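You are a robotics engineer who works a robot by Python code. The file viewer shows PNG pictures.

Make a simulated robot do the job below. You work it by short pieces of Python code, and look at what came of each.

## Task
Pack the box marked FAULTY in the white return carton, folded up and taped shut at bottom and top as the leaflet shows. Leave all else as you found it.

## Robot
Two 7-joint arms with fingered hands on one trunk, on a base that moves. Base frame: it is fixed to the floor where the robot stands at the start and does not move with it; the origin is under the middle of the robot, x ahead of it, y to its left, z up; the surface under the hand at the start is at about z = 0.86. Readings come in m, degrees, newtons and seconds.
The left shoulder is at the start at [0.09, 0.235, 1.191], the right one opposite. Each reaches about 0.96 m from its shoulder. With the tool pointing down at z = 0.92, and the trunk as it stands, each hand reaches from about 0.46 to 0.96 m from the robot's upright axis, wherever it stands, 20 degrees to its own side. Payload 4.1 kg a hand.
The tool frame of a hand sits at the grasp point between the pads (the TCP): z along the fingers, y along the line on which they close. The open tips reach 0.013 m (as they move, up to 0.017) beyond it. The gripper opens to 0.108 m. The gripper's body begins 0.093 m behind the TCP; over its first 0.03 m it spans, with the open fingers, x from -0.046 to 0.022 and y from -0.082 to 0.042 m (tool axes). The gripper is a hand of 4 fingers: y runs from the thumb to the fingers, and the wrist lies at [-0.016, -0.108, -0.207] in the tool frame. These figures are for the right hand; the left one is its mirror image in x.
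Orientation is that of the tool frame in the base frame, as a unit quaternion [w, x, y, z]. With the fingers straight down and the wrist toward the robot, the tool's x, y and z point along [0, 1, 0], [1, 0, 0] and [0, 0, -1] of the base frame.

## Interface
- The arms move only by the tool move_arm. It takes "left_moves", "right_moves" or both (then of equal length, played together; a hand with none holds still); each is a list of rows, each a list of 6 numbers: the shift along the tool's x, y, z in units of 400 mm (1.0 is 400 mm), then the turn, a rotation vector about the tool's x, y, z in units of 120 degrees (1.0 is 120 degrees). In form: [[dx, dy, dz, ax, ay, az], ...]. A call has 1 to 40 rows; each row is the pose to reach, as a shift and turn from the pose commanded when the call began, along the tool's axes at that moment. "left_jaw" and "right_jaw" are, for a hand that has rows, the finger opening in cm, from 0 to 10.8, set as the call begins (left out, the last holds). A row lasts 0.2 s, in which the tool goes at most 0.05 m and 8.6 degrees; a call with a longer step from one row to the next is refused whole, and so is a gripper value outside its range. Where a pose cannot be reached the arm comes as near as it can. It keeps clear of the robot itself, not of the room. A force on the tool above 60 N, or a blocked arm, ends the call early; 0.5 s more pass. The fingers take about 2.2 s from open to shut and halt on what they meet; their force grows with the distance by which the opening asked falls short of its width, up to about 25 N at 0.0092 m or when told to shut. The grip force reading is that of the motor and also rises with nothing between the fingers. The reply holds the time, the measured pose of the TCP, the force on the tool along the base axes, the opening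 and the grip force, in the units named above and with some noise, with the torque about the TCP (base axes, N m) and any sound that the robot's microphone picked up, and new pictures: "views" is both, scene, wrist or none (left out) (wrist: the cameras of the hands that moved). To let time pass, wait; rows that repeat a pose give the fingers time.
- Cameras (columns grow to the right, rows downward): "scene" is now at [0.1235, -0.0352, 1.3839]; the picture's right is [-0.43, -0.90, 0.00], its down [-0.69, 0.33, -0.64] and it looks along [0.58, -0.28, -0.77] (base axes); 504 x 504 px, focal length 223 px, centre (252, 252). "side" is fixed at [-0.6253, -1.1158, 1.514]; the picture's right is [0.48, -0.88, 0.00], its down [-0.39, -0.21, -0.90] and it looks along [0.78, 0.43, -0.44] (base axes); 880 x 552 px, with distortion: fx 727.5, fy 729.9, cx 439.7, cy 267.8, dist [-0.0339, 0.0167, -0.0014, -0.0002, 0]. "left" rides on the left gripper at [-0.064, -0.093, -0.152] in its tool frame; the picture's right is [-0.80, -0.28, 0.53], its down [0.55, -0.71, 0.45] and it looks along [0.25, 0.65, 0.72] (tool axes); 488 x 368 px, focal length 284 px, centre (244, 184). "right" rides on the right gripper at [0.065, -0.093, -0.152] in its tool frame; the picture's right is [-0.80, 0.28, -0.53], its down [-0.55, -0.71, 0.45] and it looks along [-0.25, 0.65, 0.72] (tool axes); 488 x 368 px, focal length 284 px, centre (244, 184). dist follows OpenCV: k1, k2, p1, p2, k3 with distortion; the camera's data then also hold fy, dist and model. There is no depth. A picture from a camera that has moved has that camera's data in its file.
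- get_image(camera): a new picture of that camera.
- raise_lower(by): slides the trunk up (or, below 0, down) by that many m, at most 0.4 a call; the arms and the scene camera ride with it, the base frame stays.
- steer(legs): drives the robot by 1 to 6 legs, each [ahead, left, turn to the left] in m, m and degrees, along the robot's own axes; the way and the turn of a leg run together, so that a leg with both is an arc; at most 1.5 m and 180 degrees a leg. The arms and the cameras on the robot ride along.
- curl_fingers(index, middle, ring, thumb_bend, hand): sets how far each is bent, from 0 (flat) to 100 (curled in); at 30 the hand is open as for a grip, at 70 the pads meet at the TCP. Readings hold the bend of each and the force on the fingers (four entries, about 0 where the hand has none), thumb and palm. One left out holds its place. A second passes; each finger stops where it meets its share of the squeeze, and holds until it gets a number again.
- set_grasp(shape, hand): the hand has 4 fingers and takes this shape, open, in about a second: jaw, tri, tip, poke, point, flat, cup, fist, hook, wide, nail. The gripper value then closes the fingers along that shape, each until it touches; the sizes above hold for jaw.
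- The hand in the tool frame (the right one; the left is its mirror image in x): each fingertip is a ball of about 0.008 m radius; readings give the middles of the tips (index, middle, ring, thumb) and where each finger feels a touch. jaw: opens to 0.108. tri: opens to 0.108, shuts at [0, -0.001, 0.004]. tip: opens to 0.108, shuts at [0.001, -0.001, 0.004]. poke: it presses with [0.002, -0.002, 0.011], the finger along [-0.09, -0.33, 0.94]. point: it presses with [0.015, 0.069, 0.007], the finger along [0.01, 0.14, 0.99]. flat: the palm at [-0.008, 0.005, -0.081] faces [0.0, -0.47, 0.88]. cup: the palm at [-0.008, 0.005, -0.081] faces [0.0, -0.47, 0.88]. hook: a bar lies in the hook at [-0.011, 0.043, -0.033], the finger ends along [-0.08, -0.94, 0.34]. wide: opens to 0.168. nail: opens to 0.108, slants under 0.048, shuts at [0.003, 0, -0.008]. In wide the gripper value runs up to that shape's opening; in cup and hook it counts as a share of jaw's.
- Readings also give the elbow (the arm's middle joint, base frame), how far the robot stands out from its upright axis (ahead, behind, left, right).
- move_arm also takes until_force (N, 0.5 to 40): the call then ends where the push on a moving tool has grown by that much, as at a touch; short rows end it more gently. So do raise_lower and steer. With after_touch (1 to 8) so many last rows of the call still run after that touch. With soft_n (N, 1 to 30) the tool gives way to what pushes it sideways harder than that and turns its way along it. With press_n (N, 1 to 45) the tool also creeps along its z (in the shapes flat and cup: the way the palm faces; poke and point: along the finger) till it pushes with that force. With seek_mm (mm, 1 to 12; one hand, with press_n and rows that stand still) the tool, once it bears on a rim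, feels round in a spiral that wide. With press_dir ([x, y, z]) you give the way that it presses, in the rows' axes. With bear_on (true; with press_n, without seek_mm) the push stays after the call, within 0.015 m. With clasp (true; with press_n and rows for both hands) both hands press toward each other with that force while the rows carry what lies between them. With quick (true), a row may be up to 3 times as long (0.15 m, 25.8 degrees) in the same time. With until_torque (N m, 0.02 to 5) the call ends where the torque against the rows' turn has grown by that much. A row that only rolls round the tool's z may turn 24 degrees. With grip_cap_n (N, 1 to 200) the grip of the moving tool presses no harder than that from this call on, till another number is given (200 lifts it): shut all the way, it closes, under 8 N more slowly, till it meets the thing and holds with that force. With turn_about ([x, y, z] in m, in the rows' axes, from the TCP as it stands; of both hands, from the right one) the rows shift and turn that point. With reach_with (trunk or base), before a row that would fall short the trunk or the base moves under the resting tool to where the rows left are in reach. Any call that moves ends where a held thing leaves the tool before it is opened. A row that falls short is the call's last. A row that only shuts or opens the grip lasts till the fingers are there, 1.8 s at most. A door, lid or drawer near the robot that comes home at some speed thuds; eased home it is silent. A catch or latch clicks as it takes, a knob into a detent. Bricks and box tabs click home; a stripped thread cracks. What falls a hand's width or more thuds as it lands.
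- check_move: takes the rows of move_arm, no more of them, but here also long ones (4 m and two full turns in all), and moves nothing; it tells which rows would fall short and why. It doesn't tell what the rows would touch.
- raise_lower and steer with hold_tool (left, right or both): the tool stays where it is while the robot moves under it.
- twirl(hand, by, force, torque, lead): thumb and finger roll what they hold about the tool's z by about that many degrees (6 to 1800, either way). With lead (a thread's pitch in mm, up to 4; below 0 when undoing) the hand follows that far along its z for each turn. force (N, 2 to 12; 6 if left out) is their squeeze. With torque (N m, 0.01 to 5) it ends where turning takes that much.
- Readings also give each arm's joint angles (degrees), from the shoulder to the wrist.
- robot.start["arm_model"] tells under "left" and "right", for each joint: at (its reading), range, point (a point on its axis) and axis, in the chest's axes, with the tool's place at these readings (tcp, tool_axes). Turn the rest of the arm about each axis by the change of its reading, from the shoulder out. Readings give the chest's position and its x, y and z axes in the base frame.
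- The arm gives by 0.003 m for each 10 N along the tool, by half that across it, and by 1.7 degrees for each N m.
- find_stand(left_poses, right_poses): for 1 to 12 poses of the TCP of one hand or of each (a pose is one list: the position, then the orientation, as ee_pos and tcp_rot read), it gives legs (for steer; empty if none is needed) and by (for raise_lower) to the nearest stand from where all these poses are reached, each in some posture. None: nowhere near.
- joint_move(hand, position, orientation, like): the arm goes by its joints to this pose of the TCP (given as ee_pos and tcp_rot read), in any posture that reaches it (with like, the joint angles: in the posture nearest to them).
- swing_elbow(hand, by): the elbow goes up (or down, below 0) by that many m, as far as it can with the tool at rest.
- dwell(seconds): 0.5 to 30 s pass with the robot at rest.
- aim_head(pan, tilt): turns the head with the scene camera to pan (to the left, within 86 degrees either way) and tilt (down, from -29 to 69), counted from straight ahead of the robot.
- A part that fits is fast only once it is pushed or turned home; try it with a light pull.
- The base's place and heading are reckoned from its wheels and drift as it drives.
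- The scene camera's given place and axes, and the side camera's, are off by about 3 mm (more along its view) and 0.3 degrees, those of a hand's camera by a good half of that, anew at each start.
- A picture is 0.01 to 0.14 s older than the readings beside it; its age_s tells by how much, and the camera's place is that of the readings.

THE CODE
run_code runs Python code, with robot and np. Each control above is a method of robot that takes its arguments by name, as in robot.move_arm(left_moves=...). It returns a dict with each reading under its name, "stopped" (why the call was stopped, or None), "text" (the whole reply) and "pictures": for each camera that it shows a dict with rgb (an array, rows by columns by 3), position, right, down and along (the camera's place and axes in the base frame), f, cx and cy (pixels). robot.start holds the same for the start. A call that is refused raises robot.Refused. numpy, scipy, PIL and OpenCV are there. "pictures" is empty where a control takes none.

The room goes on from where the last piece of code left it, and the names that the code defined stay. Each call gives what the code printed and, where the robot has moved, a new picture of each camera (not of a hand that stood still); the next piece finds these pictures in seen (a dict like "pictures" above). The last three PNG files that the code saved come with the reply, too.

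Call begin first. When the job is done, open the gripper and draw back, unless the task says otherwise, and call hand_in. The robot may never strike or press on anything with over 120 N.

Request:
begin()

```text
The code runs in /workdir/runs/start0.
time: 0.0
left_ee_pos: [0.5221, 0.0409, 1.0282]
left_tcp_rot: [-0.001, 0.707, 0.707, 0.0]
left_force: [0.2, 0.0, -0.7]
left_ft_torque: [0.01, -0.03, -0.02]
left_opening: 0.1079
left_grip_force: 0.1
left_shape: jaw
left_bend: [30.0, 30.0, 30.0, 30.0]
left_finger forces: [0.0, 0.1, 0.0, 0.0, 0.0, 0.0]
left_fingertips: [[-0.0089, 0.0615, 0.0037], [0.0101, 0.0622, 0.0037], [0.0281, 0.0613, 0.0002], [0.0069, -0.0602, 0.0019]]
left_joint angles: [67.6, 37.1, -56.0, 138.3, 48.7, -115.5, 95.8]
left_elbow: [0.4381, 0.3723, 1.1039]
right_ee_pos: [0.4175, -0.4774, 1.0572]
right_tcp_rot: [-0.001, 0.707, 0.707, 0.0]
right_force: [0.3, -0.3, 0.0]
right_ft_torque: [-0.01, 0.02, -0.03]
right_opening: 0.1076
right_grip_force: 0.0
right_shape: jaw
right_bend: [30.0, 30.0, 30.0, 30.0]
right_finger forces: [0.0, 0.0, 0.0, 0.0, 0.0, 0.0]
right_fingertips: [[0.0091, 0.0609, 0.0042], [-0.0104, 0.0622, 0.0045], [-0.0277, 0.0622, -0.0001], [-0.0074, -0.0609, 0.0021]]
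right_joint angles: [13.7, 145.6, -54.1, 134.5, 9.3, 2.8, 113.2]
right_elbow: [0.0419, -0.4769, 1.4783]
trunk travel left (down, up): [-0.685, 0.255]
robot x, y, heading: [-0.0005, -0.0048, -0.2]
stands out: [0.603, 0.289, 0.447, 0.578]
chest position: [0.0038, -0.001, 1.1785]
chest axes: [[1.0, 0.0, -0.0029], [0.0, 1.0, 0.0013], [0.0029, -0.0013, 1.0]]
head pan, tilt: [-25.7, 49.9]
at 0 s; pictures: scene, right, left, side
```

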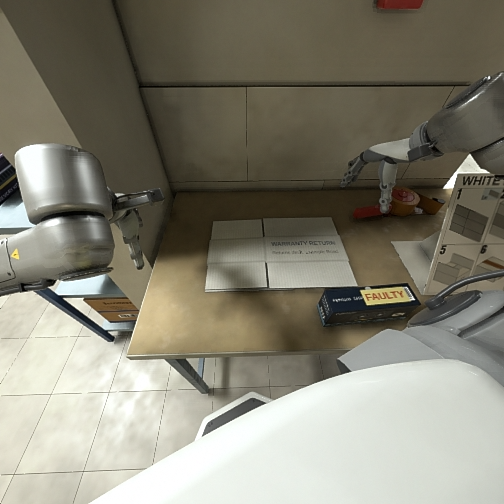

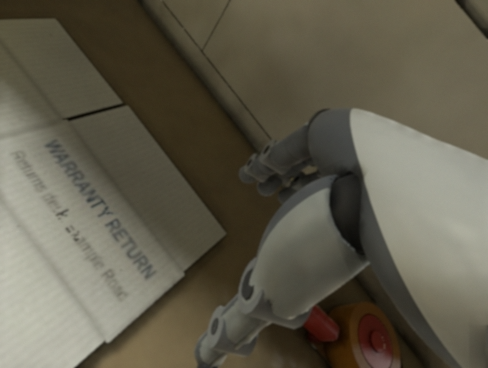

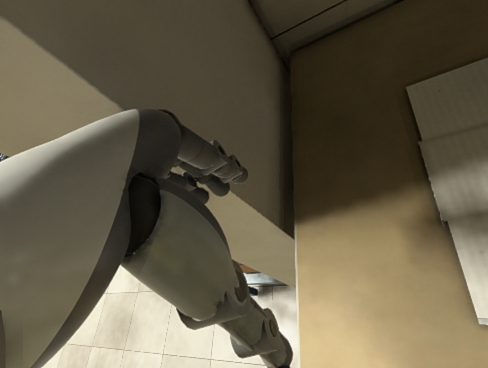

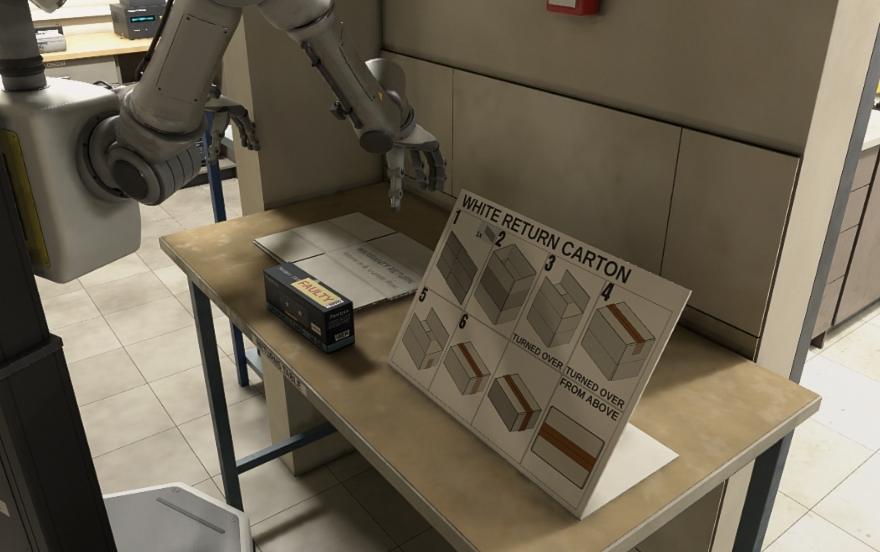

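```python
import numpy as np, cv2, json
from PIL import Image
print(robot.start.keys())
print(robot.start['arm_model'])
p=robot.start['pictures']
for k in p: print(k,{a:b for a,b in p[k].items() if a!='rgb'})
def crop(img,box,s,name):
    im=Image.fromarray(img).crop(box); im=im.resize((int(im.width*s),int(im.height*s)),Image.LANCZOS); im.save(name)
crop(p['side']['rgb'],(380,180,700,530),3.5,'a.png')
crop(p['scene']['rgb'],(180,150,504,350),4,'b.png')
crop(p['side']['rgb'],(230,180,460,370),5,'c.png')
print([m for m in dir(robot) if not m.startswith('_')])
```

```text
dict_keys(['stopped', 'text', 'time', 'left_ee_pos', 'left_tcp_rot', 'left_force', 'left_ft_torque', 'left_opening', 'left_grip_force', 'left_shape', 'left_bend', 'left_finger forces', 'left_fingertips', 'left_joint angles', 'left_elbow', 'right_ee_pos', 'right_tcp_rot', 'right_force', 'right_ft_torque', 'right_opening', 'right_grip_force', 'right_shape', 'right_bend', 'right_finger forces', 'right_fingertips', 'right_joint angles', 'right_elbow', 'trunk travel left (down, up)', 'robot x, y, heading', 'stands out', 'chest position', 'chest axes', 'head pan, tilt', 'pictures', 'arm_model'])
{'left': {'at': [67.57, 37.12, -55.99, 138.27, 48.73, -115.45, 95.85], 'range': [[-66.0, 170.0], [-23.0, 147.0], [-147.0, 147.0], [2.0, 144.0], [-164.0, 164.0], [-115.0, 115.0], [-172.0, 172.0]], 'point': [[0.0666, 0.1672, 0.0003], [0.0867, 0.2368, 0.0131], [0.1866, 0.2863, -0.0145], [0.4346, 0.3747, -0.0736], [0.4288, 0.2685, -0.0445], [0.4056, 0.0604, 0.0594], [0.4389, 0.0603, 0.0156]], 'axis': [[0.0008, -0.9557, -0.2943], [0.379, -0.272, 0.8845], [-0.8697, -0.4314, 0.24], [-0.1373, -0.2557, -0.957], [0.3335, 0.8978, -0.2877], [-0.7916, 0.1009, -0.6026], [-0.6056, 0.0013, 0.7958]], 'slides': [False, False, False, False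, False, False, False], 'tcp': [0.5148, 0.0439, -0.147], 'tool_axes': [[0.0, 1.0, -0.0016], [1.0, 0.0, 0.0048], [0.0048, -0.0016, -1.0]]}, 'right': {'at': [13.68, 145.63, -54.05, 134.46, 9.31, 2.77, 113.18], 'range': [[-66.0, 170.0], [-23.0, 147.0], [-147.0, 147.0], [2.0, 144.0], [-164.0, 164.0], [-115.0, 115.0], [-172.0, 172.0]], 'point': [[0.0666, -0.1642, 0.0007], [0.0718, -0.2376, 0.0014], [0.0546, -0.3029, 0.0943], [0.0373, -0.475, 0.3015], [0.1153, -0.5063, 0.2302], [0.3021, -0.4909, 0.0904], [0.3353, -0.491, 0.0466]], 'axis': [[-0.0009, -0.955, 0.2967], [-0.971, -0.0702, -0.2286], [-0.1493, -0.5688, 0.8088], [0.6764, 0.5379, 0.5031], [0.6194, -0.0457, -0.7838], [0.732, 0.3946, 0.5554], [0.6049, -0.0013, -0.7963]], 'slides': [False, False, False, False, False, False, False], 'tcp': [0.4111, -0.475, -0.1161], 'tool_axes': [[0.0, 1.0, -0.0016], [1.0, 0.0, 0.0039], [0.0039, -0.0016, -1.0]]}}
scene {'position': array([ 0.1235, -0.0352,  1.3839]), 'right': array([-4.343e-01, -9.008e-01,  1.000e-04]), 'down': array([-0.6904,  0.3328, -0.6423]), 'along': array([ 0.5785, -0.279 , -0.7664]), 'f': 223.1, 'cx': 252.0, 'cy': 252.0, 'age_s': 0.033}
right {'position': array([ 0.3248, -0.4141,  1.2098]), 'right': array([ 0.2833, -0.7996,  0.5295]), 'down': array([-0.7077, -0.5468, -0.4473]), 'along': array([ 0.6472, -0.2481, -0.7208]), 'f': 284.3, 'cx': 244.0, 'cy': 184.0, 'age_s': 0.029}
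left {'position': array([ 0.4288, -0.0215,  1.1806]), 'right': array([-0.2837, -0.7977, -0.5321]), 'down': array([-0.7066,  0.5491, -0.4463]), 'along': array([ 0.6483,  0.2494, -0.7194]), 'f': 284.3, 'cx': 244.0, 'cy': 184.0, 'age_s': 0.045}
side {'position': array([-0.6253, -1.1158,  1.514 ]), 'right': array([ 0.4836, -0.8753,  0.    ]), 'down': array([-0.3886, -0.2147, -0.8961]), 'along': array([ 0.7843,  0.4333, -0.4439]), 'f': 727.5, 'cx': 439.7, 'cy': 267.8, 'fy': 729.9, 'dist': array([-0.0339,  0.0167, -0.0014, -0.0002,  0.    ]), 'model': 'radial', 'age_s': 0.028}
['Refused', 'start']
at 0 s; pictures: a.png, b.png, c.png
```

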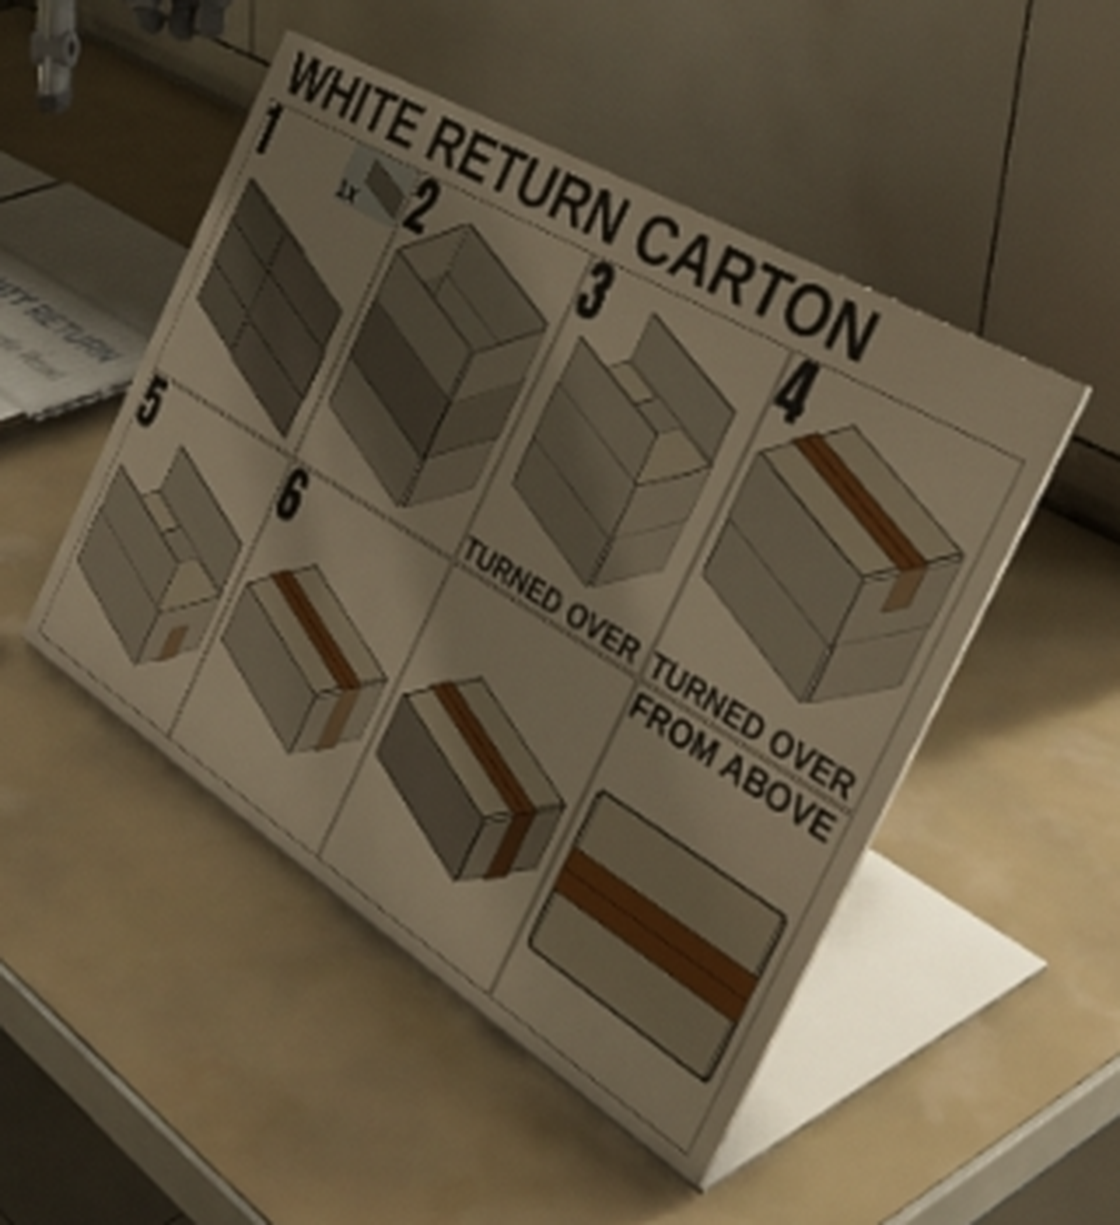

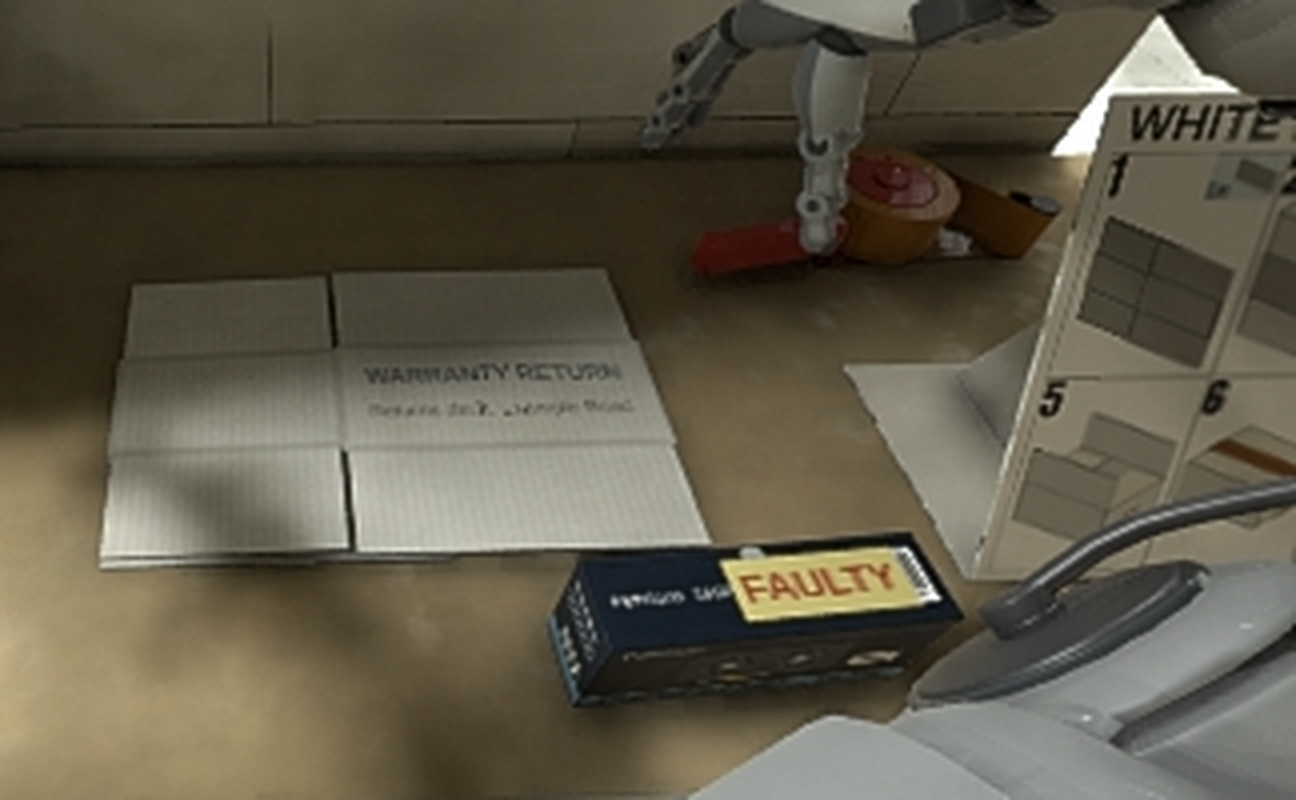

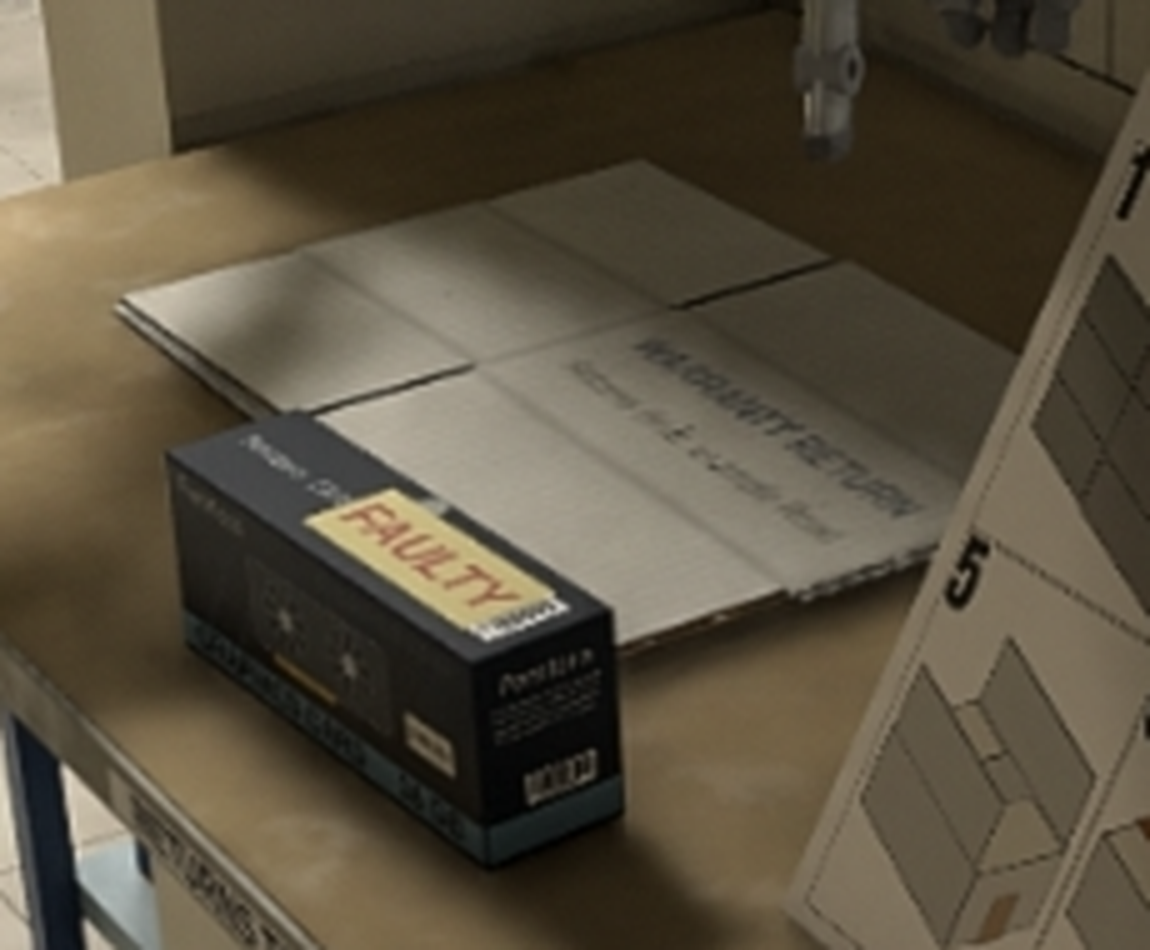

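```python
src = r'''
import numpy as np, cv2, json
from PIL import Image, ImageDraw
from scipy.spatial.transform import Rotation as Rot, Slerp
np.set_printoptions(precision=4, suppress=True, linewidth=160)
def crop(img,box,s,name=None,grid=0,gain=1.0):
    if isinstance(img,dict): img=img['rgb']
    if gain!=1.0: img=(255*(img/255.)**(1/gain)).astype(np.uint8)
    im=Image.fromarray(img).crop(box); im=im.resize((int(im.width*s),int(im.height*s)),Image.BICUBIC)
    if grid:
        d=ImageDraw.Draw(im)
        for x in range((box[0]//grid+1)*grid,box[2],grid):
            X=(x+0.5-box[0])*s; d.line([(X,0),(X,8)],fill=(255,255,0)); d.text((X+2,8),str(x),fill=(255,255,0))
            for y in range((box[1]//grid+1)*grid,box[3],grid):
                Y=(y+0.5-box[1])*s; d.line([(X-2,Y),(X+2,Y)],fill=(0,255,255)); d.line([(X,Y-2),(X,Y+2)],fill=(0,255,255))
        for y in range((box[1]//grid+1)*grid,box[3],grid):
            Y=(y+0.5-box[1])*s; d.line([(0,Y),(8,Y)],fill=(255,255,0)); d.text((10,Y-5),str(y),fill=(255,255,0))
    if name: im.save(name)
    return im
def camK(c): return np.array([[c['f'],0,c['cx']],[0,c.get('fy',c['f']),c['cy']],[0,0,1.]])
def camR(c): return np.array([c['right'],c['down'],c['along']])
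def ray(c,uv):
    if 'dist' in c:
        n=cv2.undistortPoints(np.array([[uv]],float),camK(c),np.array(c['dist']))[0,0]
    else: n=[(uv[0]-c['cx'])/c['f'],(uv[1]-c['cy'])/c['f']]
    d=camR(c).T@np.array([n[0],n[1],1.]); return np.array(c['position']),d/np.linalg.norm(d)
def onz(c,uv,z):
    o,d=ray(c,uv); return o+d*(z-o[2])/d[2]
def onplane(c,uv,p,n):
    o,d=ray(c,uv); return o+d*((np.array(p)-o)@n)/(d@n)
def proj(c,P):
    P=np.atleast_2d(np.array(P,float)); q=(P-c['position'])@camR(c).T
    x=q[:,0]/q[:,2]; y=q[:,1]/q[:,2]
    if 'dist' in c:
        k1,k2,p1,p2,k3=c['dist']; r2=x*x+y*y; k=1+k1*r2+k2*r2*r2+k3*r2**3
        x,y=x*k+2*p1*x*y+p2*(r2+2*x*x), y*k+p1*(r2+2*y*y)+2*p2*x*y
    r=np.c_[x*c['f']+c['cx'],y*c.get('fy',c['f'])+c['cy']]
    r[q[:,2]<0.01]=np.nan
    return r
def tri(*obs):
    A=np.zeros((3,3));b=np.zeros(3);rs=[]
    for c,uv in obs:
        o,d=ray(c,uv);M=np.eye(3)-np.outer(d,d);A+=M;b+=M@o;rs.append((o,M))
    P=np.linalg.solve(A,b); return P,[round(float(np.linalg.norm(M@(P-o))),4) for o,M in rs]
def ortho(c,origin,ex,ey,w,h,ppm=2000,gain=1.0):
    # picture of a plane; origin = top-left, ex right, ey down
    W=int(w*ppm);H=int(h*ppm); X,Y=np.meshgrid(np.arange(W)/ppm,np.arange(H)/ppm)
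    P=np.array(origin)+X.reshape(-1,1)*np.array(ex)+Y.reshape(-1,1)*np.array(ey)
    uv=np.nan_to_num(proj(c,P),nan=-10).astype(np.float32)
    img=c['rgb']
    if gain!=1.0: img=(255*(img/255.)**(1/gain)).astype(np.uint8)
    return cv2.remap(img,uv[:,0].reshape(H,W)-0.5,uv[:,1].reshape(H,W)-0.5,cv2.INTER_CUBIC)
def q2R(q): return Rot.from_quat([q[1],q[2],q[3],q[0]]).as_matrix()
def R2q(R):
    q=Rot.from_matrix(R).as_quat(); return [float(q[3]),float(q[0]),float(q[1]),float(q[2])]
def unit(v): v=np.array(v,float); return v/np.linalg.norm(v)
def rot(axis,deg): return Rot.from_rotvec(unit(axis)*np.radians(deg)).as_matrix()
def Rzy(z,y):
    z=unit(z); y=np.array(y,float); y=unit(y-z*(y@z)); return np.c_[np.cross(y,z),y,z]
'''
open('h1.py','w').write(src); exec(src)
S=robot.start['pictures']
crop(S['scene'],(190,200,430,340),5,'a.png',grid=10,gain=1.3)
crop(S['side'],(240,200,440,360),6,'b.png',grid=10,gain=1.3)
for uv in [(128,356),(172,193),(340,349),(440,187)]: print(onz(S['scene'],uv,0.86))
for uv in [(160,238),(389,182),(821,398),(540,552)]: print(onz(S['side'],uv,0.86))
```

```text
[0.3683 0.15   0.86  ]
[ 0.9286 -0.0738  0.86  ]
[ 0.1771 -0.2805  0.86  ]
[ 0.4977 -1.0619  0.86  ]
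[0.3595 0.1366 0.86  ]
[ 0.9129 -0.1122  0.86  ]
[ 0.4222 -1.1901  0.86  ]
[-0.0505 -0.9286  0.86  ]
at 0 s; pictures: a.png, b.png
```

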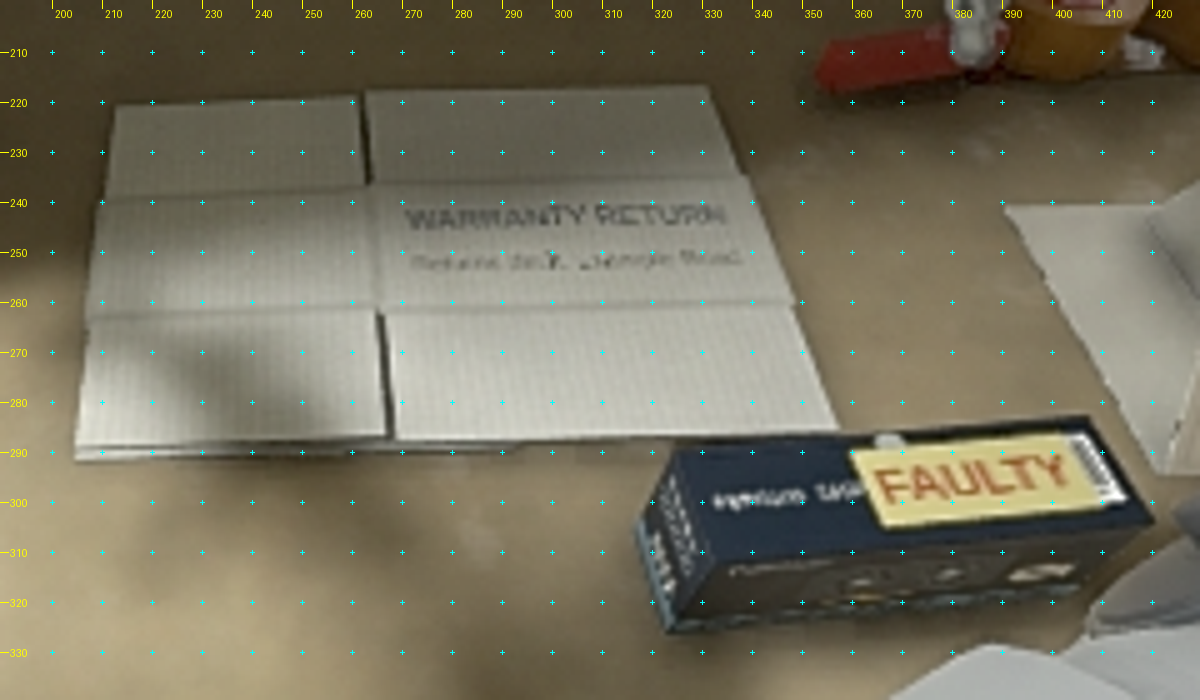

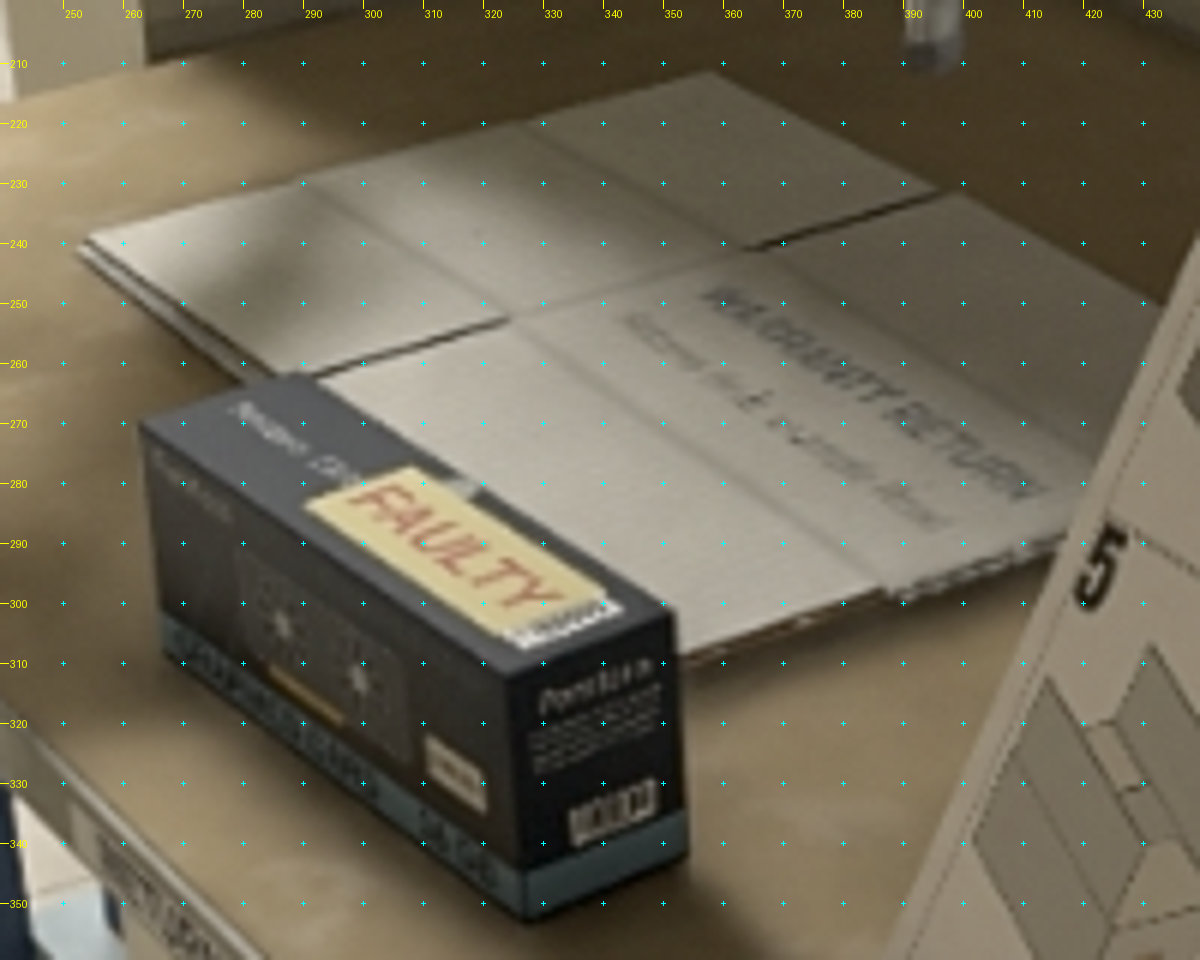

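```python
sc,sd=S['scene'],S['side']
pts={'NL':((205,288.5),(254,239)),'FL':((213,221),(358,211.5)),'slotF_end':((262.5,218.5),(397,231.5)),'slotF_in':((263.8,236.8),(364,241.5)),'slotN_in':((266,262.5),(325,253)),
'hingeNR':((348.7,260.8),(387,298)),'boxTNL':((331.5,312),(263,270)),'boxTFL':((325,290),(290,262)),'boxTNR':((421,304.5),(324.5,312.5)),'boxTFR':((407.7,283),(352,302)),'boxBNL':((323.8,326.8),(267,309))}
P0={}
for k,(a,b) in pts.items():
    P0[k],e=tri((sc,a),(sd,b)); print(k,P0[k],e)
# table frame
tu=unit([0.56,-0.25,0]); 
a=onz(sd,(160,238),0.86); b=onz(sd,(540,552),0.86); print(np.degrees(np.arctan2(*(a-b)[[1,0]])))
im=ortho(sc,[1.1,0.3,0.86],[0,-1,0],[-1,0,0],1.5,1.1,800,1.3); Image.fromarray(im).save('a.png')
im=ortho(sd,[1.1,0.3,0.86],[0,-1,0],[-1,0,0],1.6,1.3,700,1.3); Image.fromarray(im).save('b.png')
```

```text
NL [ 0.4542 -0.0551  0.8633] [0.0019, 0.0019]
FL [ 0.6973 -0.1631  0.8637] [0.0019, 0.0019]
slotF_end [ 0.6265 -0.3175  0.8716] [0.0023, 0.0023]
slotF_in [ 0.5492 -0.282   0.87  ] [0.0023, 0.0023]
slotN_in [ 0.4599 -0.2426  0.8681] [0.0005, 0.0005]
hingeNR [ 0.359  -0.4614  0.869 ] [0.0007, 0.0007]
boxTNL [ 0.2372 -0.2791  0.9351] [0.0001, 0.0001]
boxTFL [ 0.2867 -0.3001  0.935 ] [0.0002, 0.0002]
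boxTNR [ 0.1667 -0.4677  0.9354] [0.0008, 0.0008]
boxTFR [ 0.2174 -0.4863  0.9356] [0.0002, 0.0002]
boxBNL [ 0.2344 -0.2803  0.8573] [0.0003, 0.0003]
68.94796937687063
at 0 s; pictures: a.png, b.png
```

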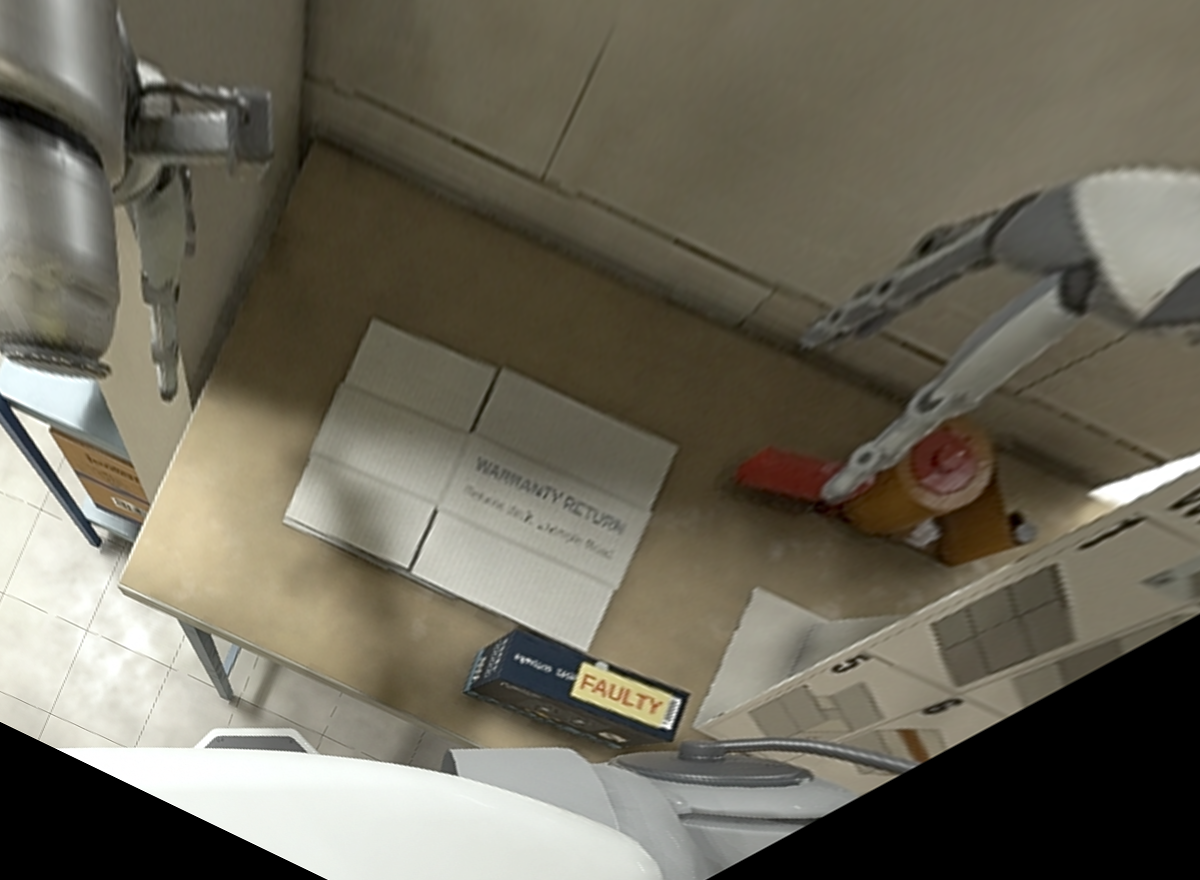

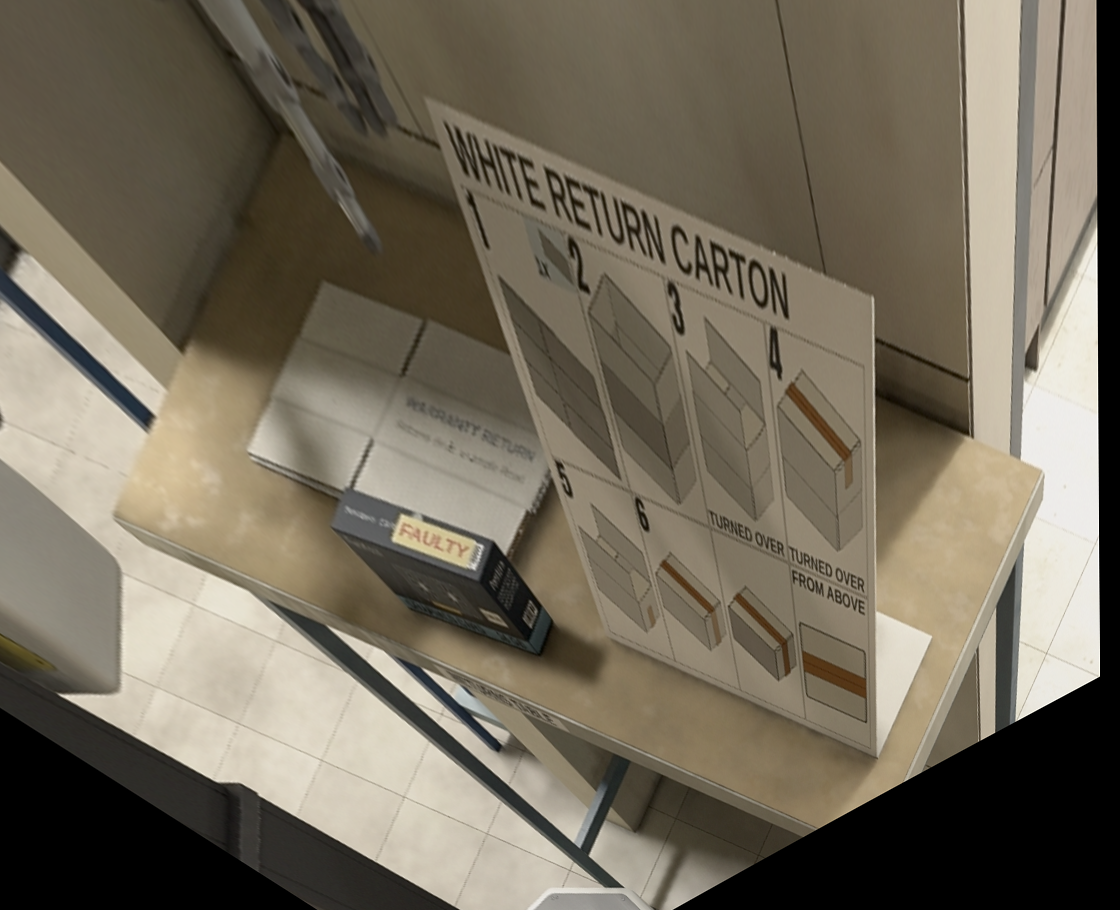

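```python
src2=r'''
TH=-24.2
RT=rot([0,0,1],TH)   # table axes in base frame: X toward wall, Y left
def T2B(p): return RT@np.array(p,float)
def B2T(p): return RT.T@np.array(p,float)
def camT(c):
    c=dict(c)
    if c.get('T'): return c
    for k in ('position','right','down','along'): c[k]=B2T(c[k])
    c['T']=True
    return c
class G: last=None; cmd={'left':None,'right':None}; log=[]
def upd(r):
    G.last=r; G.log.append({k:v for k,v in r.items() if k not in('pictures','text')}); return r
def pose(h,r=None):
    r=r or G.last
    return B2T(r[h+'_ee_pos']), RT.T@q2R(r[h+'_tcp_rot'])
def force(h,r=None): return B2T((r or G.last)[h+'_force'])
def torque(h,r=None): return B2T((r or G.last)[h+'_ft_torque'])
def tips(h,r=None):
    r=r or G.last; p,R=pose(h,r); return p+np.array(r[h+'_fingertips'])@R.T
def st(hs=('left','right'),r=None):
    r=r or G.last
    if isinstance(hs,str): hs=[hs]
    print('t',r['time'],'stopped:',r['stopped'])
    for h in hs:
        p,R=pose(h,r)
        print(' ',h,'p',p,'z',R[:,2].round(2),'y',R[:,1].round(2),'F',force(h,r).round(1),'Tq',torque(h,r).round(2),'open',r[h+'_opening'],'grip',r[h+'_grip_force'],'ff',r[h+'_finger forces'])
        print('     q',r[h+'_joint angles'],'elbow',B2T(r[h+'_elbow']).round(3))
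    known=('time','left_','right_','trunk travel','robot x','stands out','chest ','head pan')
    for l in r['text'].split('\n'):
        if l.strip() and (not l.startswith(known) or 'touch' in l): print('  |',l)
def img(c): 
    r=robot.get_image(camera=c); 
    return camT(r['pictures'][c])
def interp(p0,R0,p1,R1,n):
    rv=Rot.from_matrix(R1@R0.T).as_rotvec()
    return [(p0+(p1-p0)*i/n, Rot.from_rotvec(rv*i/n).as_matrix()@R0) for i in range(1,n+1)]
def nsteps(p0,R0,p1,R1,v,w):
    return int(max(1,np.ceil(np.linalg.norm(p1-p0)/v-1e-6),np.ceil(np.degrees(Rot.from_matrix(R1@R0.T).magnitude())/w-1e-6)))
def base(h):
    p,R=pose(h)
    c=G.cmd[h]
    if c is not None: return c
    return p,R
def rows(p0,R0,poses):
    return [[float(x) for x in np.r_[R0.T@(p-p0)/0.4, Rot.from_matrix(R0.T@R).as_rotvec()/np.radians(120)]] for p,R in poses]
def norm_wp(h,wps):
    if wps is None: return None
    if isinstance(wps,tuple): wps=[wps]
    p,R=base(h); out=[]
    for w in wps:
        p=p if w[0] is None else np.array(w[0],float); R=R if (len(w)<2 or w[1] is None) else w[1]; out.append((p,R))
    return out
def plan(L=None,R=None,v=0.03,w=6,hold=0):
    W={h:norm_wp(h,x) for h,x in (('left',L),('right',R)) if x is not None}
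    cur={h:base(h) for h in W}; out={h:[] for h in W}
    m=max(len(x) for x in W.values())
    for i in range(m):
        tg={h:W[h][min(i,len(W[h])-1)] for h in W}
        n=max(nsteps(*cur[h],*tg[h],v,w) for h in W)
        for h in W: out[h]+=interp(*cur[h],*tg[h],n); cur[h]=tg[h]
    for h in W: out[h]+=[out[h][-1]]*hold
    return out
def go(L=None,R=None,v=0.03,w=6,hold=0,lj=None,rj=None,quiet=False,keep=False,**kw):
    # keep: remember the commanded pose (for moves in contact)
    P=plan(L,R,v,w,hold); n=len(next(iter(P.values())))
    b={h:base(h) for h in P}
    for i in range(0,n,40):
        a=dict(kw)
        for h in P: a[h+'_moves']=rows(*b[h],P[h][i:i+40])
        if lj is not None: a['left_jaw']=lj
        if rj is not None: a['right_jaw']=rj
        r=upd(robot.move_arm(**a))
        for h in P: b[h]=P[h][i:i+40][-1]
        if r['stopped']: break
    for h in P:
        ok=keep and not r['stopped'] and not any(k in kw for k in('press_n','soft_n'))
        G.cmd[h]=b[h] if ok else None
    if not quiet:
        st(list(P))
        for h in P:
            p,Rr=pose(h); print('  err',h,(p-P[h][-1][0]).round(4),round(np.degrees(Rot.from_matrix(Rr@P[h][-1][1].T).magnitude()),1))
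    return r
def chk(L=None,R=None,v=0.05,w=10):
    P=plan(L,R,v,w); a={}
    for h in P:
        ps=P[h]
        if len(ps)>40: ps=[ps[int(round(i))] for i in np.linspace(0,len(ps)-1,40)]
        a[h+'_moves']=rows(*base(h),ps)
    r=robot.check_move(**a); print(r['text']); return r
def rel(h,d,R=None):
    p,R0=base(h); return (p+np.array(d,float), R0 if R is None else R@R0)
def call(name,quiet=False,**kw):
    r=upd(getattr(robot,name)(**kw))
    if name in('steer','raise_lower','joint_move'): G.cmd={'left':None,'right':None}
    if not quiet: st()
    return r
def jm(h,p,R,like=None):
    a=dict(hand=h,position=[float(x) for x in T2B(p)],orientation=R2q(RT@R))
    if like is not None: a['like']=[float(x) for x in like]
    r=upd(robot.joint_move(**a)); G.cmd[h]=None; st(h); return r
def robotT():
    x,y,hd=G.last['robot x, y, heading']; p=B2T([x,y,0]); return p[0],p[1],hd-TH
DOWN=Rzy([0,0,-1],[1,0,0])
'''
open('h2.py','w').write(src2); exec(src2)
upd(robot.start); st()
r=call('aim_head',pan=-55,tilt=42,quiet=True)
c=camT(r['pictures']['scene']); crop(c,(150,150,350,330),5,'a.png',grid=10,gain=1.4)
S0={k:camT(v) for k,v in S.items()}
for k in P0: print(k,B2T(P0[k]))
```

```text
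t 0.0 stopped: None
  left p [0.4595 0.2513 1.0282] z [-0.  0. -1.] y [ 0.91  0.41 -0.  ] F [ 0.2  0.1 -0.7] Tq [ 0.02 -0.02 -0.02] open 0.1079 grip 0.1 ff [0.0, 0.1, 0.0, 0.0, 0.0, 0.0]
     q [67.6, 37.1, -56.0, 138.3, 48.7, -115.5, 95.8] elbow [0.247 0.519 1.104]
  right p [ 0.5765 -0.2643  1.0572] z [-0.  0. -1.] y [ 0.91  0.41 -0.  ] F [ 0.4 -0.2  0. ] Tq [-0.02  0.01 -0.03] open 0.1076 grip 0.0 ff [0.0, 0.0, 0.0, 0.0, 0.0, 0.0]
     q [13.7, 145.6, -54.1, 134.5, 9.3, 2.8, 113.2] elbow [ 0.234 -0.418  1.478]
NL [0.4368 0.136  0.8633]
FL [0.7029 0.137  0.8637]
slotF_end [ 0.7016 -0.0328  0.8716]
slotF_in [ 0.6166 -0.0321  0.87  ]
slotN_in [ 0.5189 -0.0328  0.8681]
hingeNR [ 0.5166 -0.2737  0.869 ]
boxTNL [ 0.3307 -0.1573  0.9351]
boxTFL [ 0.3845 -0.1562  0.935 ]
boxTNR [ 0.3437 -0.3582  0.9354]
boxTFR [ 0.3976 -0.3545  0.9356]
boxBNL [ 0.3287 -0.1596  0.8573]
at 1 s; pictures: scene, side, a.png
```

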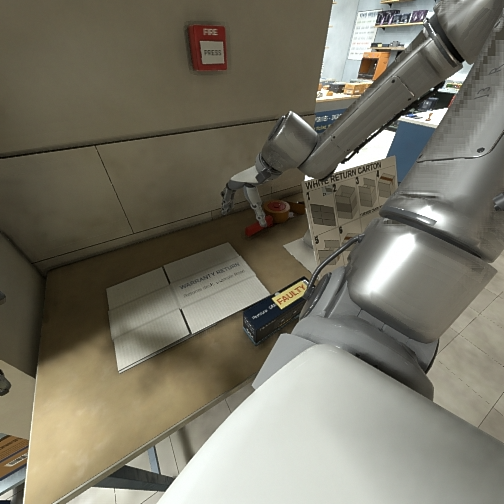

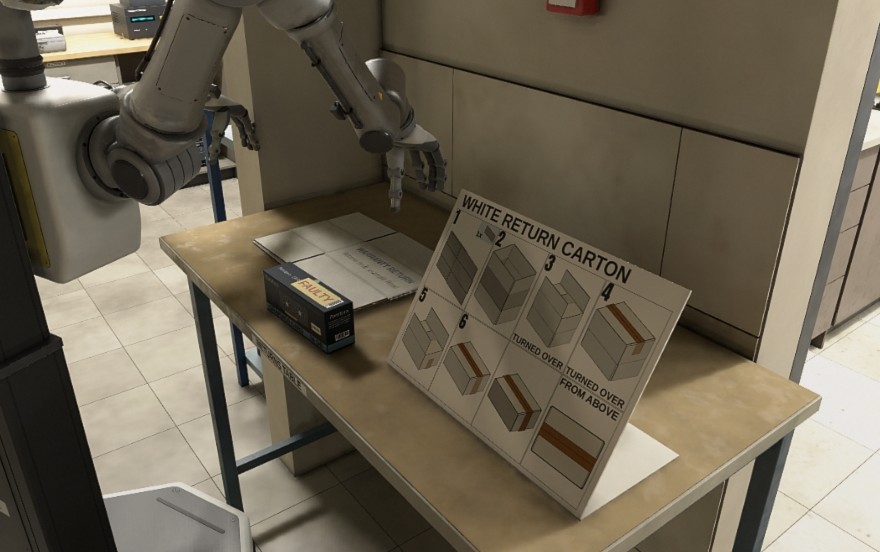

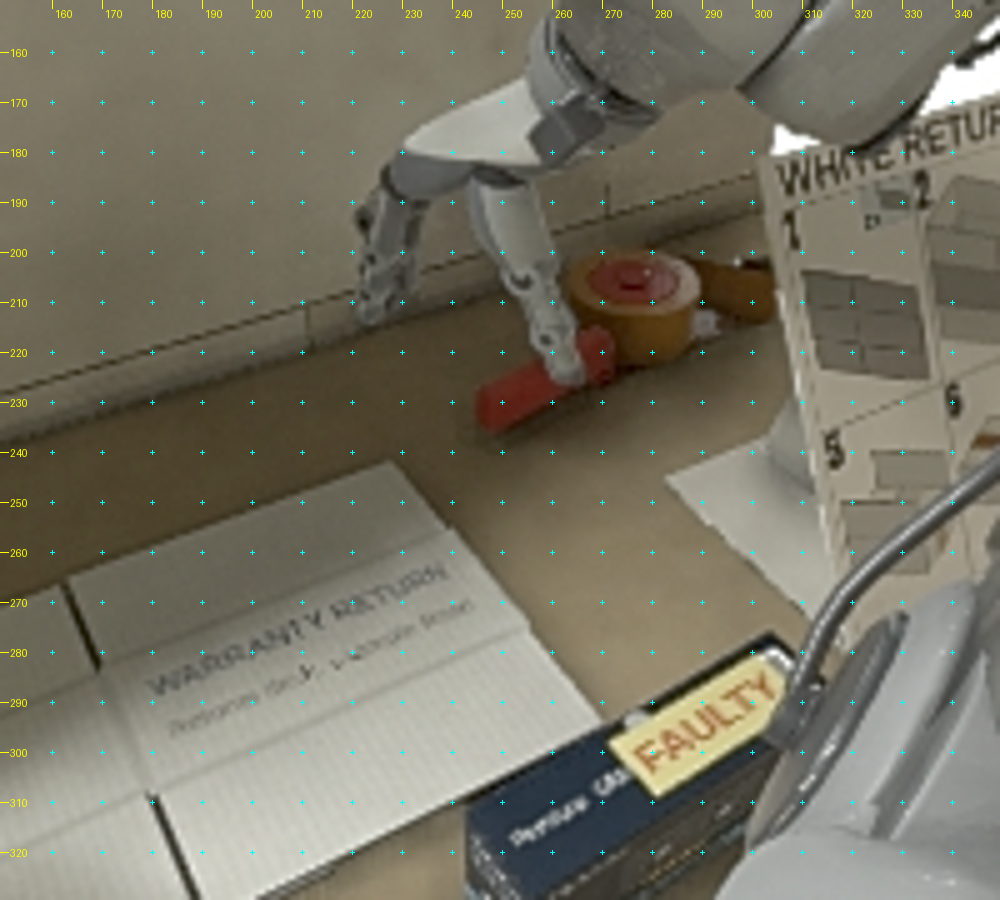

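```python
sc2=c; sd=S0['side']; sc=S0['scene']
print('leaf TL',tri((sc2,(302,181)),(sd,(462,189)),(sc,(458,174.5))))
print('leaf BL',tri((sc,(424,294.5)),(sd,(388,361))))
print('leaf TR',tri((sc2,(397,157)),(sd,(691,290))))
print('leaf BR',onz(sd,(581,520),0.858),onz(sd,(678,455),0.858),onz(sc,(391,241),0.858))
print('alarm',tri((sc2,(193,71)),(sd,(548,12))),onplane(sc2,(229,70),[0.86,0,0],np.array([1,0,0])),onplane(sc2,(229,26),[0.86,0,0],np.array([1,0,0])))
print('wall edge',onz(sd,(264,210),0.858),onz(sd,(241,216),0.858),onz(sd,(389,182),0.858))
for uv in [(245,230),(277,205.5),(300,202)]: print(onz(sc2,uv,0.89),onz(sc2,uv,0.915))
src3=r'''
AM=robot.start['arm_model']
def chestT(r=None):
    r=r or G.last
    return B2T(r['chest position']), RT.T@np.array(r['chest axes']).T
def fk(h,q,ch=None,full=False):
    m=AM[h]; cp,cR=ch or chestT()
    R=np.eye(3); t=np.zeros(3); pts=[]; axs=[]
    for i in range(7):
        a=unit(m['axis'][i]); p=np.array(m['point'][i])
        pts.append(cp+cR@(R@p+t)); axs.append(cR@R@a)
        Ri=Rot.from_rotvec(a*np.radians(q[i]-m['at'][i])).as_matrix()
        t=R@(p-Ri@p)+t; R=R@Ri
    p=cp+cR@(R@np.array(m['tcp'])+t); Rt=cR@R@np.array(m['tool_axes']).T
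    return (p,Rt,np.array(pts),np.array(axs)) if full else (p,Rt)
def ik(h,p,R,q0,ch=None,it=100,center=0.0):
    lim=np.array(AM[h]['range']); q=np.array(q0,float); mid=lim.mean(1); rng=(lim[:,1]-lim[:,0])/2
    for k in range(it):
        pp,RR,pts,axs=fk(h,q,ch,True)
        e=np.r_[p-pp,0.3*Rot.from_matrix(R@RR.T).as_rotvec()]
        J=np.r_[np.cross(axs,pp-pts).T,0.3*axs.T]
        if np.linalg.norm(e)<2e-4 and (center==0 or k>it//2): break
        act=np.ones(7,bool)
        for _ in range(3):
            Ja=J*act
            Jp=Ja.T@np.linalg.inv(Ja@Ja.T+1e-4*np.eye(6))
            dq=np.degrees(Jp@e)
            if center and k<it//2: dq+=(np.eye(7)-Jp@Ja)@(-center*((q-mid)/rng)**5*act)
            bad=((q<=lim[:,0]+1e-6)&(dq<0))|((q>=lim[:,1]-1e-6)&(dq>0))
            if not (bad&act).any(): break
            act&=~bad
        s=np.abs(dq).max()
        if s>15: dq*=15/s
        q=np.clip(q+dq,lim[:,0],lim[:,1])
    return q,np.linalg.norm(e)
def margin(h,q):
    lim=np.array(AM[h]['range']); return np.minimum(q-lim[:,0],lim[:,1]-q).min()
'''
open('h3.py','w').write(src3); exec(src3)
for h in('left','right'):
    p,R,pts,axs=fk(h,G.last[h+'_joint angles'],full=True); print(p,pose(h)[0]); print(pts); print('in tool',(pts-p)@R)
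```

```text
leaf TL (array([ 0.5559, -0.4414,  1.1228]), [0.0037, 0.0014, 0.0023])
leaf BL (array([ 0.4069, -0.4419,  0.8627]), [0.0009, 0.0009])
leaf TR (array([ 0.5511, -0.8634,  1.122 ]), [0.0035, 0.0035])
leaf BR [ 0.4092 -0.8609  0.858 ] [ 0.5986 -0.8592  0.858 ] [ 0.6017 -0.4405  0.858 ]
alarm (array([ 0.8763, -0.2836,  1.3479]), [0.0036, 0.0036]) [ 0.86   -0.3844  1.3518] [ 0.86   -0.391   1.4403]
wall edge [0.5298 0.2917 0.858 ] [0.4696 0.2893 0.858 ] [0.8817 0.2766 0.858 ]
[ 0.7199 -0.3475  0.89  ] [ 0.6903 -0.3314  0.915 ]
[ 0.8047 -0.5559  0.89  ] [ 0.7709 -0.5295  0.915 ]
[ 0.7771 -0.6622  0.89  ] [ 0.7447 -0.6305  0.915 ]
[0.4549 0.2518 1.0303] [0.4593 0.2514 1.0286]
[[-0.004   0.1804  1.1788]
 [-0.0142  0.2521  1.1917]
 [ 0.0566  0.3382  1.1639]
 [ 0.2465  0.5204  1.1043]
 [ 0.2849  0.4212  1.1335]
 [ 0.3496  0.2221  1.2373]
 [ 0.3798  0.2356  1.1933]]
in tool [[ 0.1231 -0.4478 -0.1485]
 [ 0.1927 -0.4277 -0.1613]
 [ 0.2422 -0.3278 -0.1335]
 [ 0.3305 -0.0799 -0.0738]
 [ 0.2243 -0.0856 -0.103 ]
 [ 0.0162 -0.1082 -0.207 ]
 [ 0.0161 -0.0751 -0.163 ]]
[ 0.5721 -0.2643  1.0598] [ 0.5767 -0.2641  1.0578]
[[ 0.1318 -0.1219  1.1788]
 [ 0.1667 -0.1867  1.1794]
 [ 0.1781 -0.2533  1.2722]
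 [ 0.2335 -0.4176  1.4791]
 [ 0.3171 -0.4143  1.4074]
 [ 0.4806 -0.3238  1.2668]
 [ 0.5106 -0.3102  1.2228]]
in tool [[ 0.3105 -0.3435 -0.1176]
 [ 0.2372 -0.3383 -0.1185]
 [ 0.1719 -0.3553 -0.2114]
 [-0.     -0.3723 -0.4188]
 [-0.0314 -0.2946 -0.3473]
 [-0.0162 -0.1082 -0.2069]
 [-0.0163 -0.0752 -0.163 ]]
at 1 s; pictures: none, as the robot has not moved
```

```python
go(L=([0.42,0.16,1.10],None),R=([0.52,-0.18,1.16],None))
r=call('aim_head',pan=86,tilt=55,quiet=True); Image.fromarray(r['pictures']['scene']['rgb']).save('a.png')
r=call('aim_head',pan=-86,tilt=55,quiet=True); Image.fromarray(r['pictures']['scene']['rgb']).save('b.png')
r=call('aim_head',pan=0,tilt=45,quiet=True)
```

```text
t 3.2 stopped: None
  left p [0.432  0.1959 1.0713] z [-0.  0. -1.] y [ 0.91  0.41 -0.  ] F [-0.4 -0.3  0.7] Tq [0. 0. 0.] open 0.1079 grip 0.1 ff [0.0, 0.0, 0.0, 0.0, 0.1, 0.0]
     q [82.4, 35.9, -59.5, 141.7, 64.0, -115.7, 111.6] elbow [0.286 0.495 1.193]
  right p [ 0.546  -0.2216  1.1134] z [-0.01  0.   -1.  ] y [ 0.91  0.42 -0.  ] F [ 0.1  0.4 -0.1] Tq [0.01 0.02 0.03] open 0.1076 grip 0.2 ff [0.0, 0.1, 0.1, 0.1, 0.0, 0.0]
     q [25.8, 146.8, -46.3, 128.8, -42.4, 21.2, 172.9] elbow [ 0.193 -0.431  1.476]
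  | right hand out of reach, approached as far as the arm can: row 3 (row 3: joint 2, 7 at its end (1 is at the shoulder); short by 0.011 m and 0.0 degrees)
  | left joints allow a turn about the tool's z of: [280.0, -60.0]
  | right joints allow a turn about the tool's z of: [0.0, -360.0]
  err left [ 0.012   0.0359 -0.0287] 0.0
  err right [ 0.026  -0.0416 -0.0466] 0.5
at 11 s; pictures: scene, right, left, side, a.png, b.png
```

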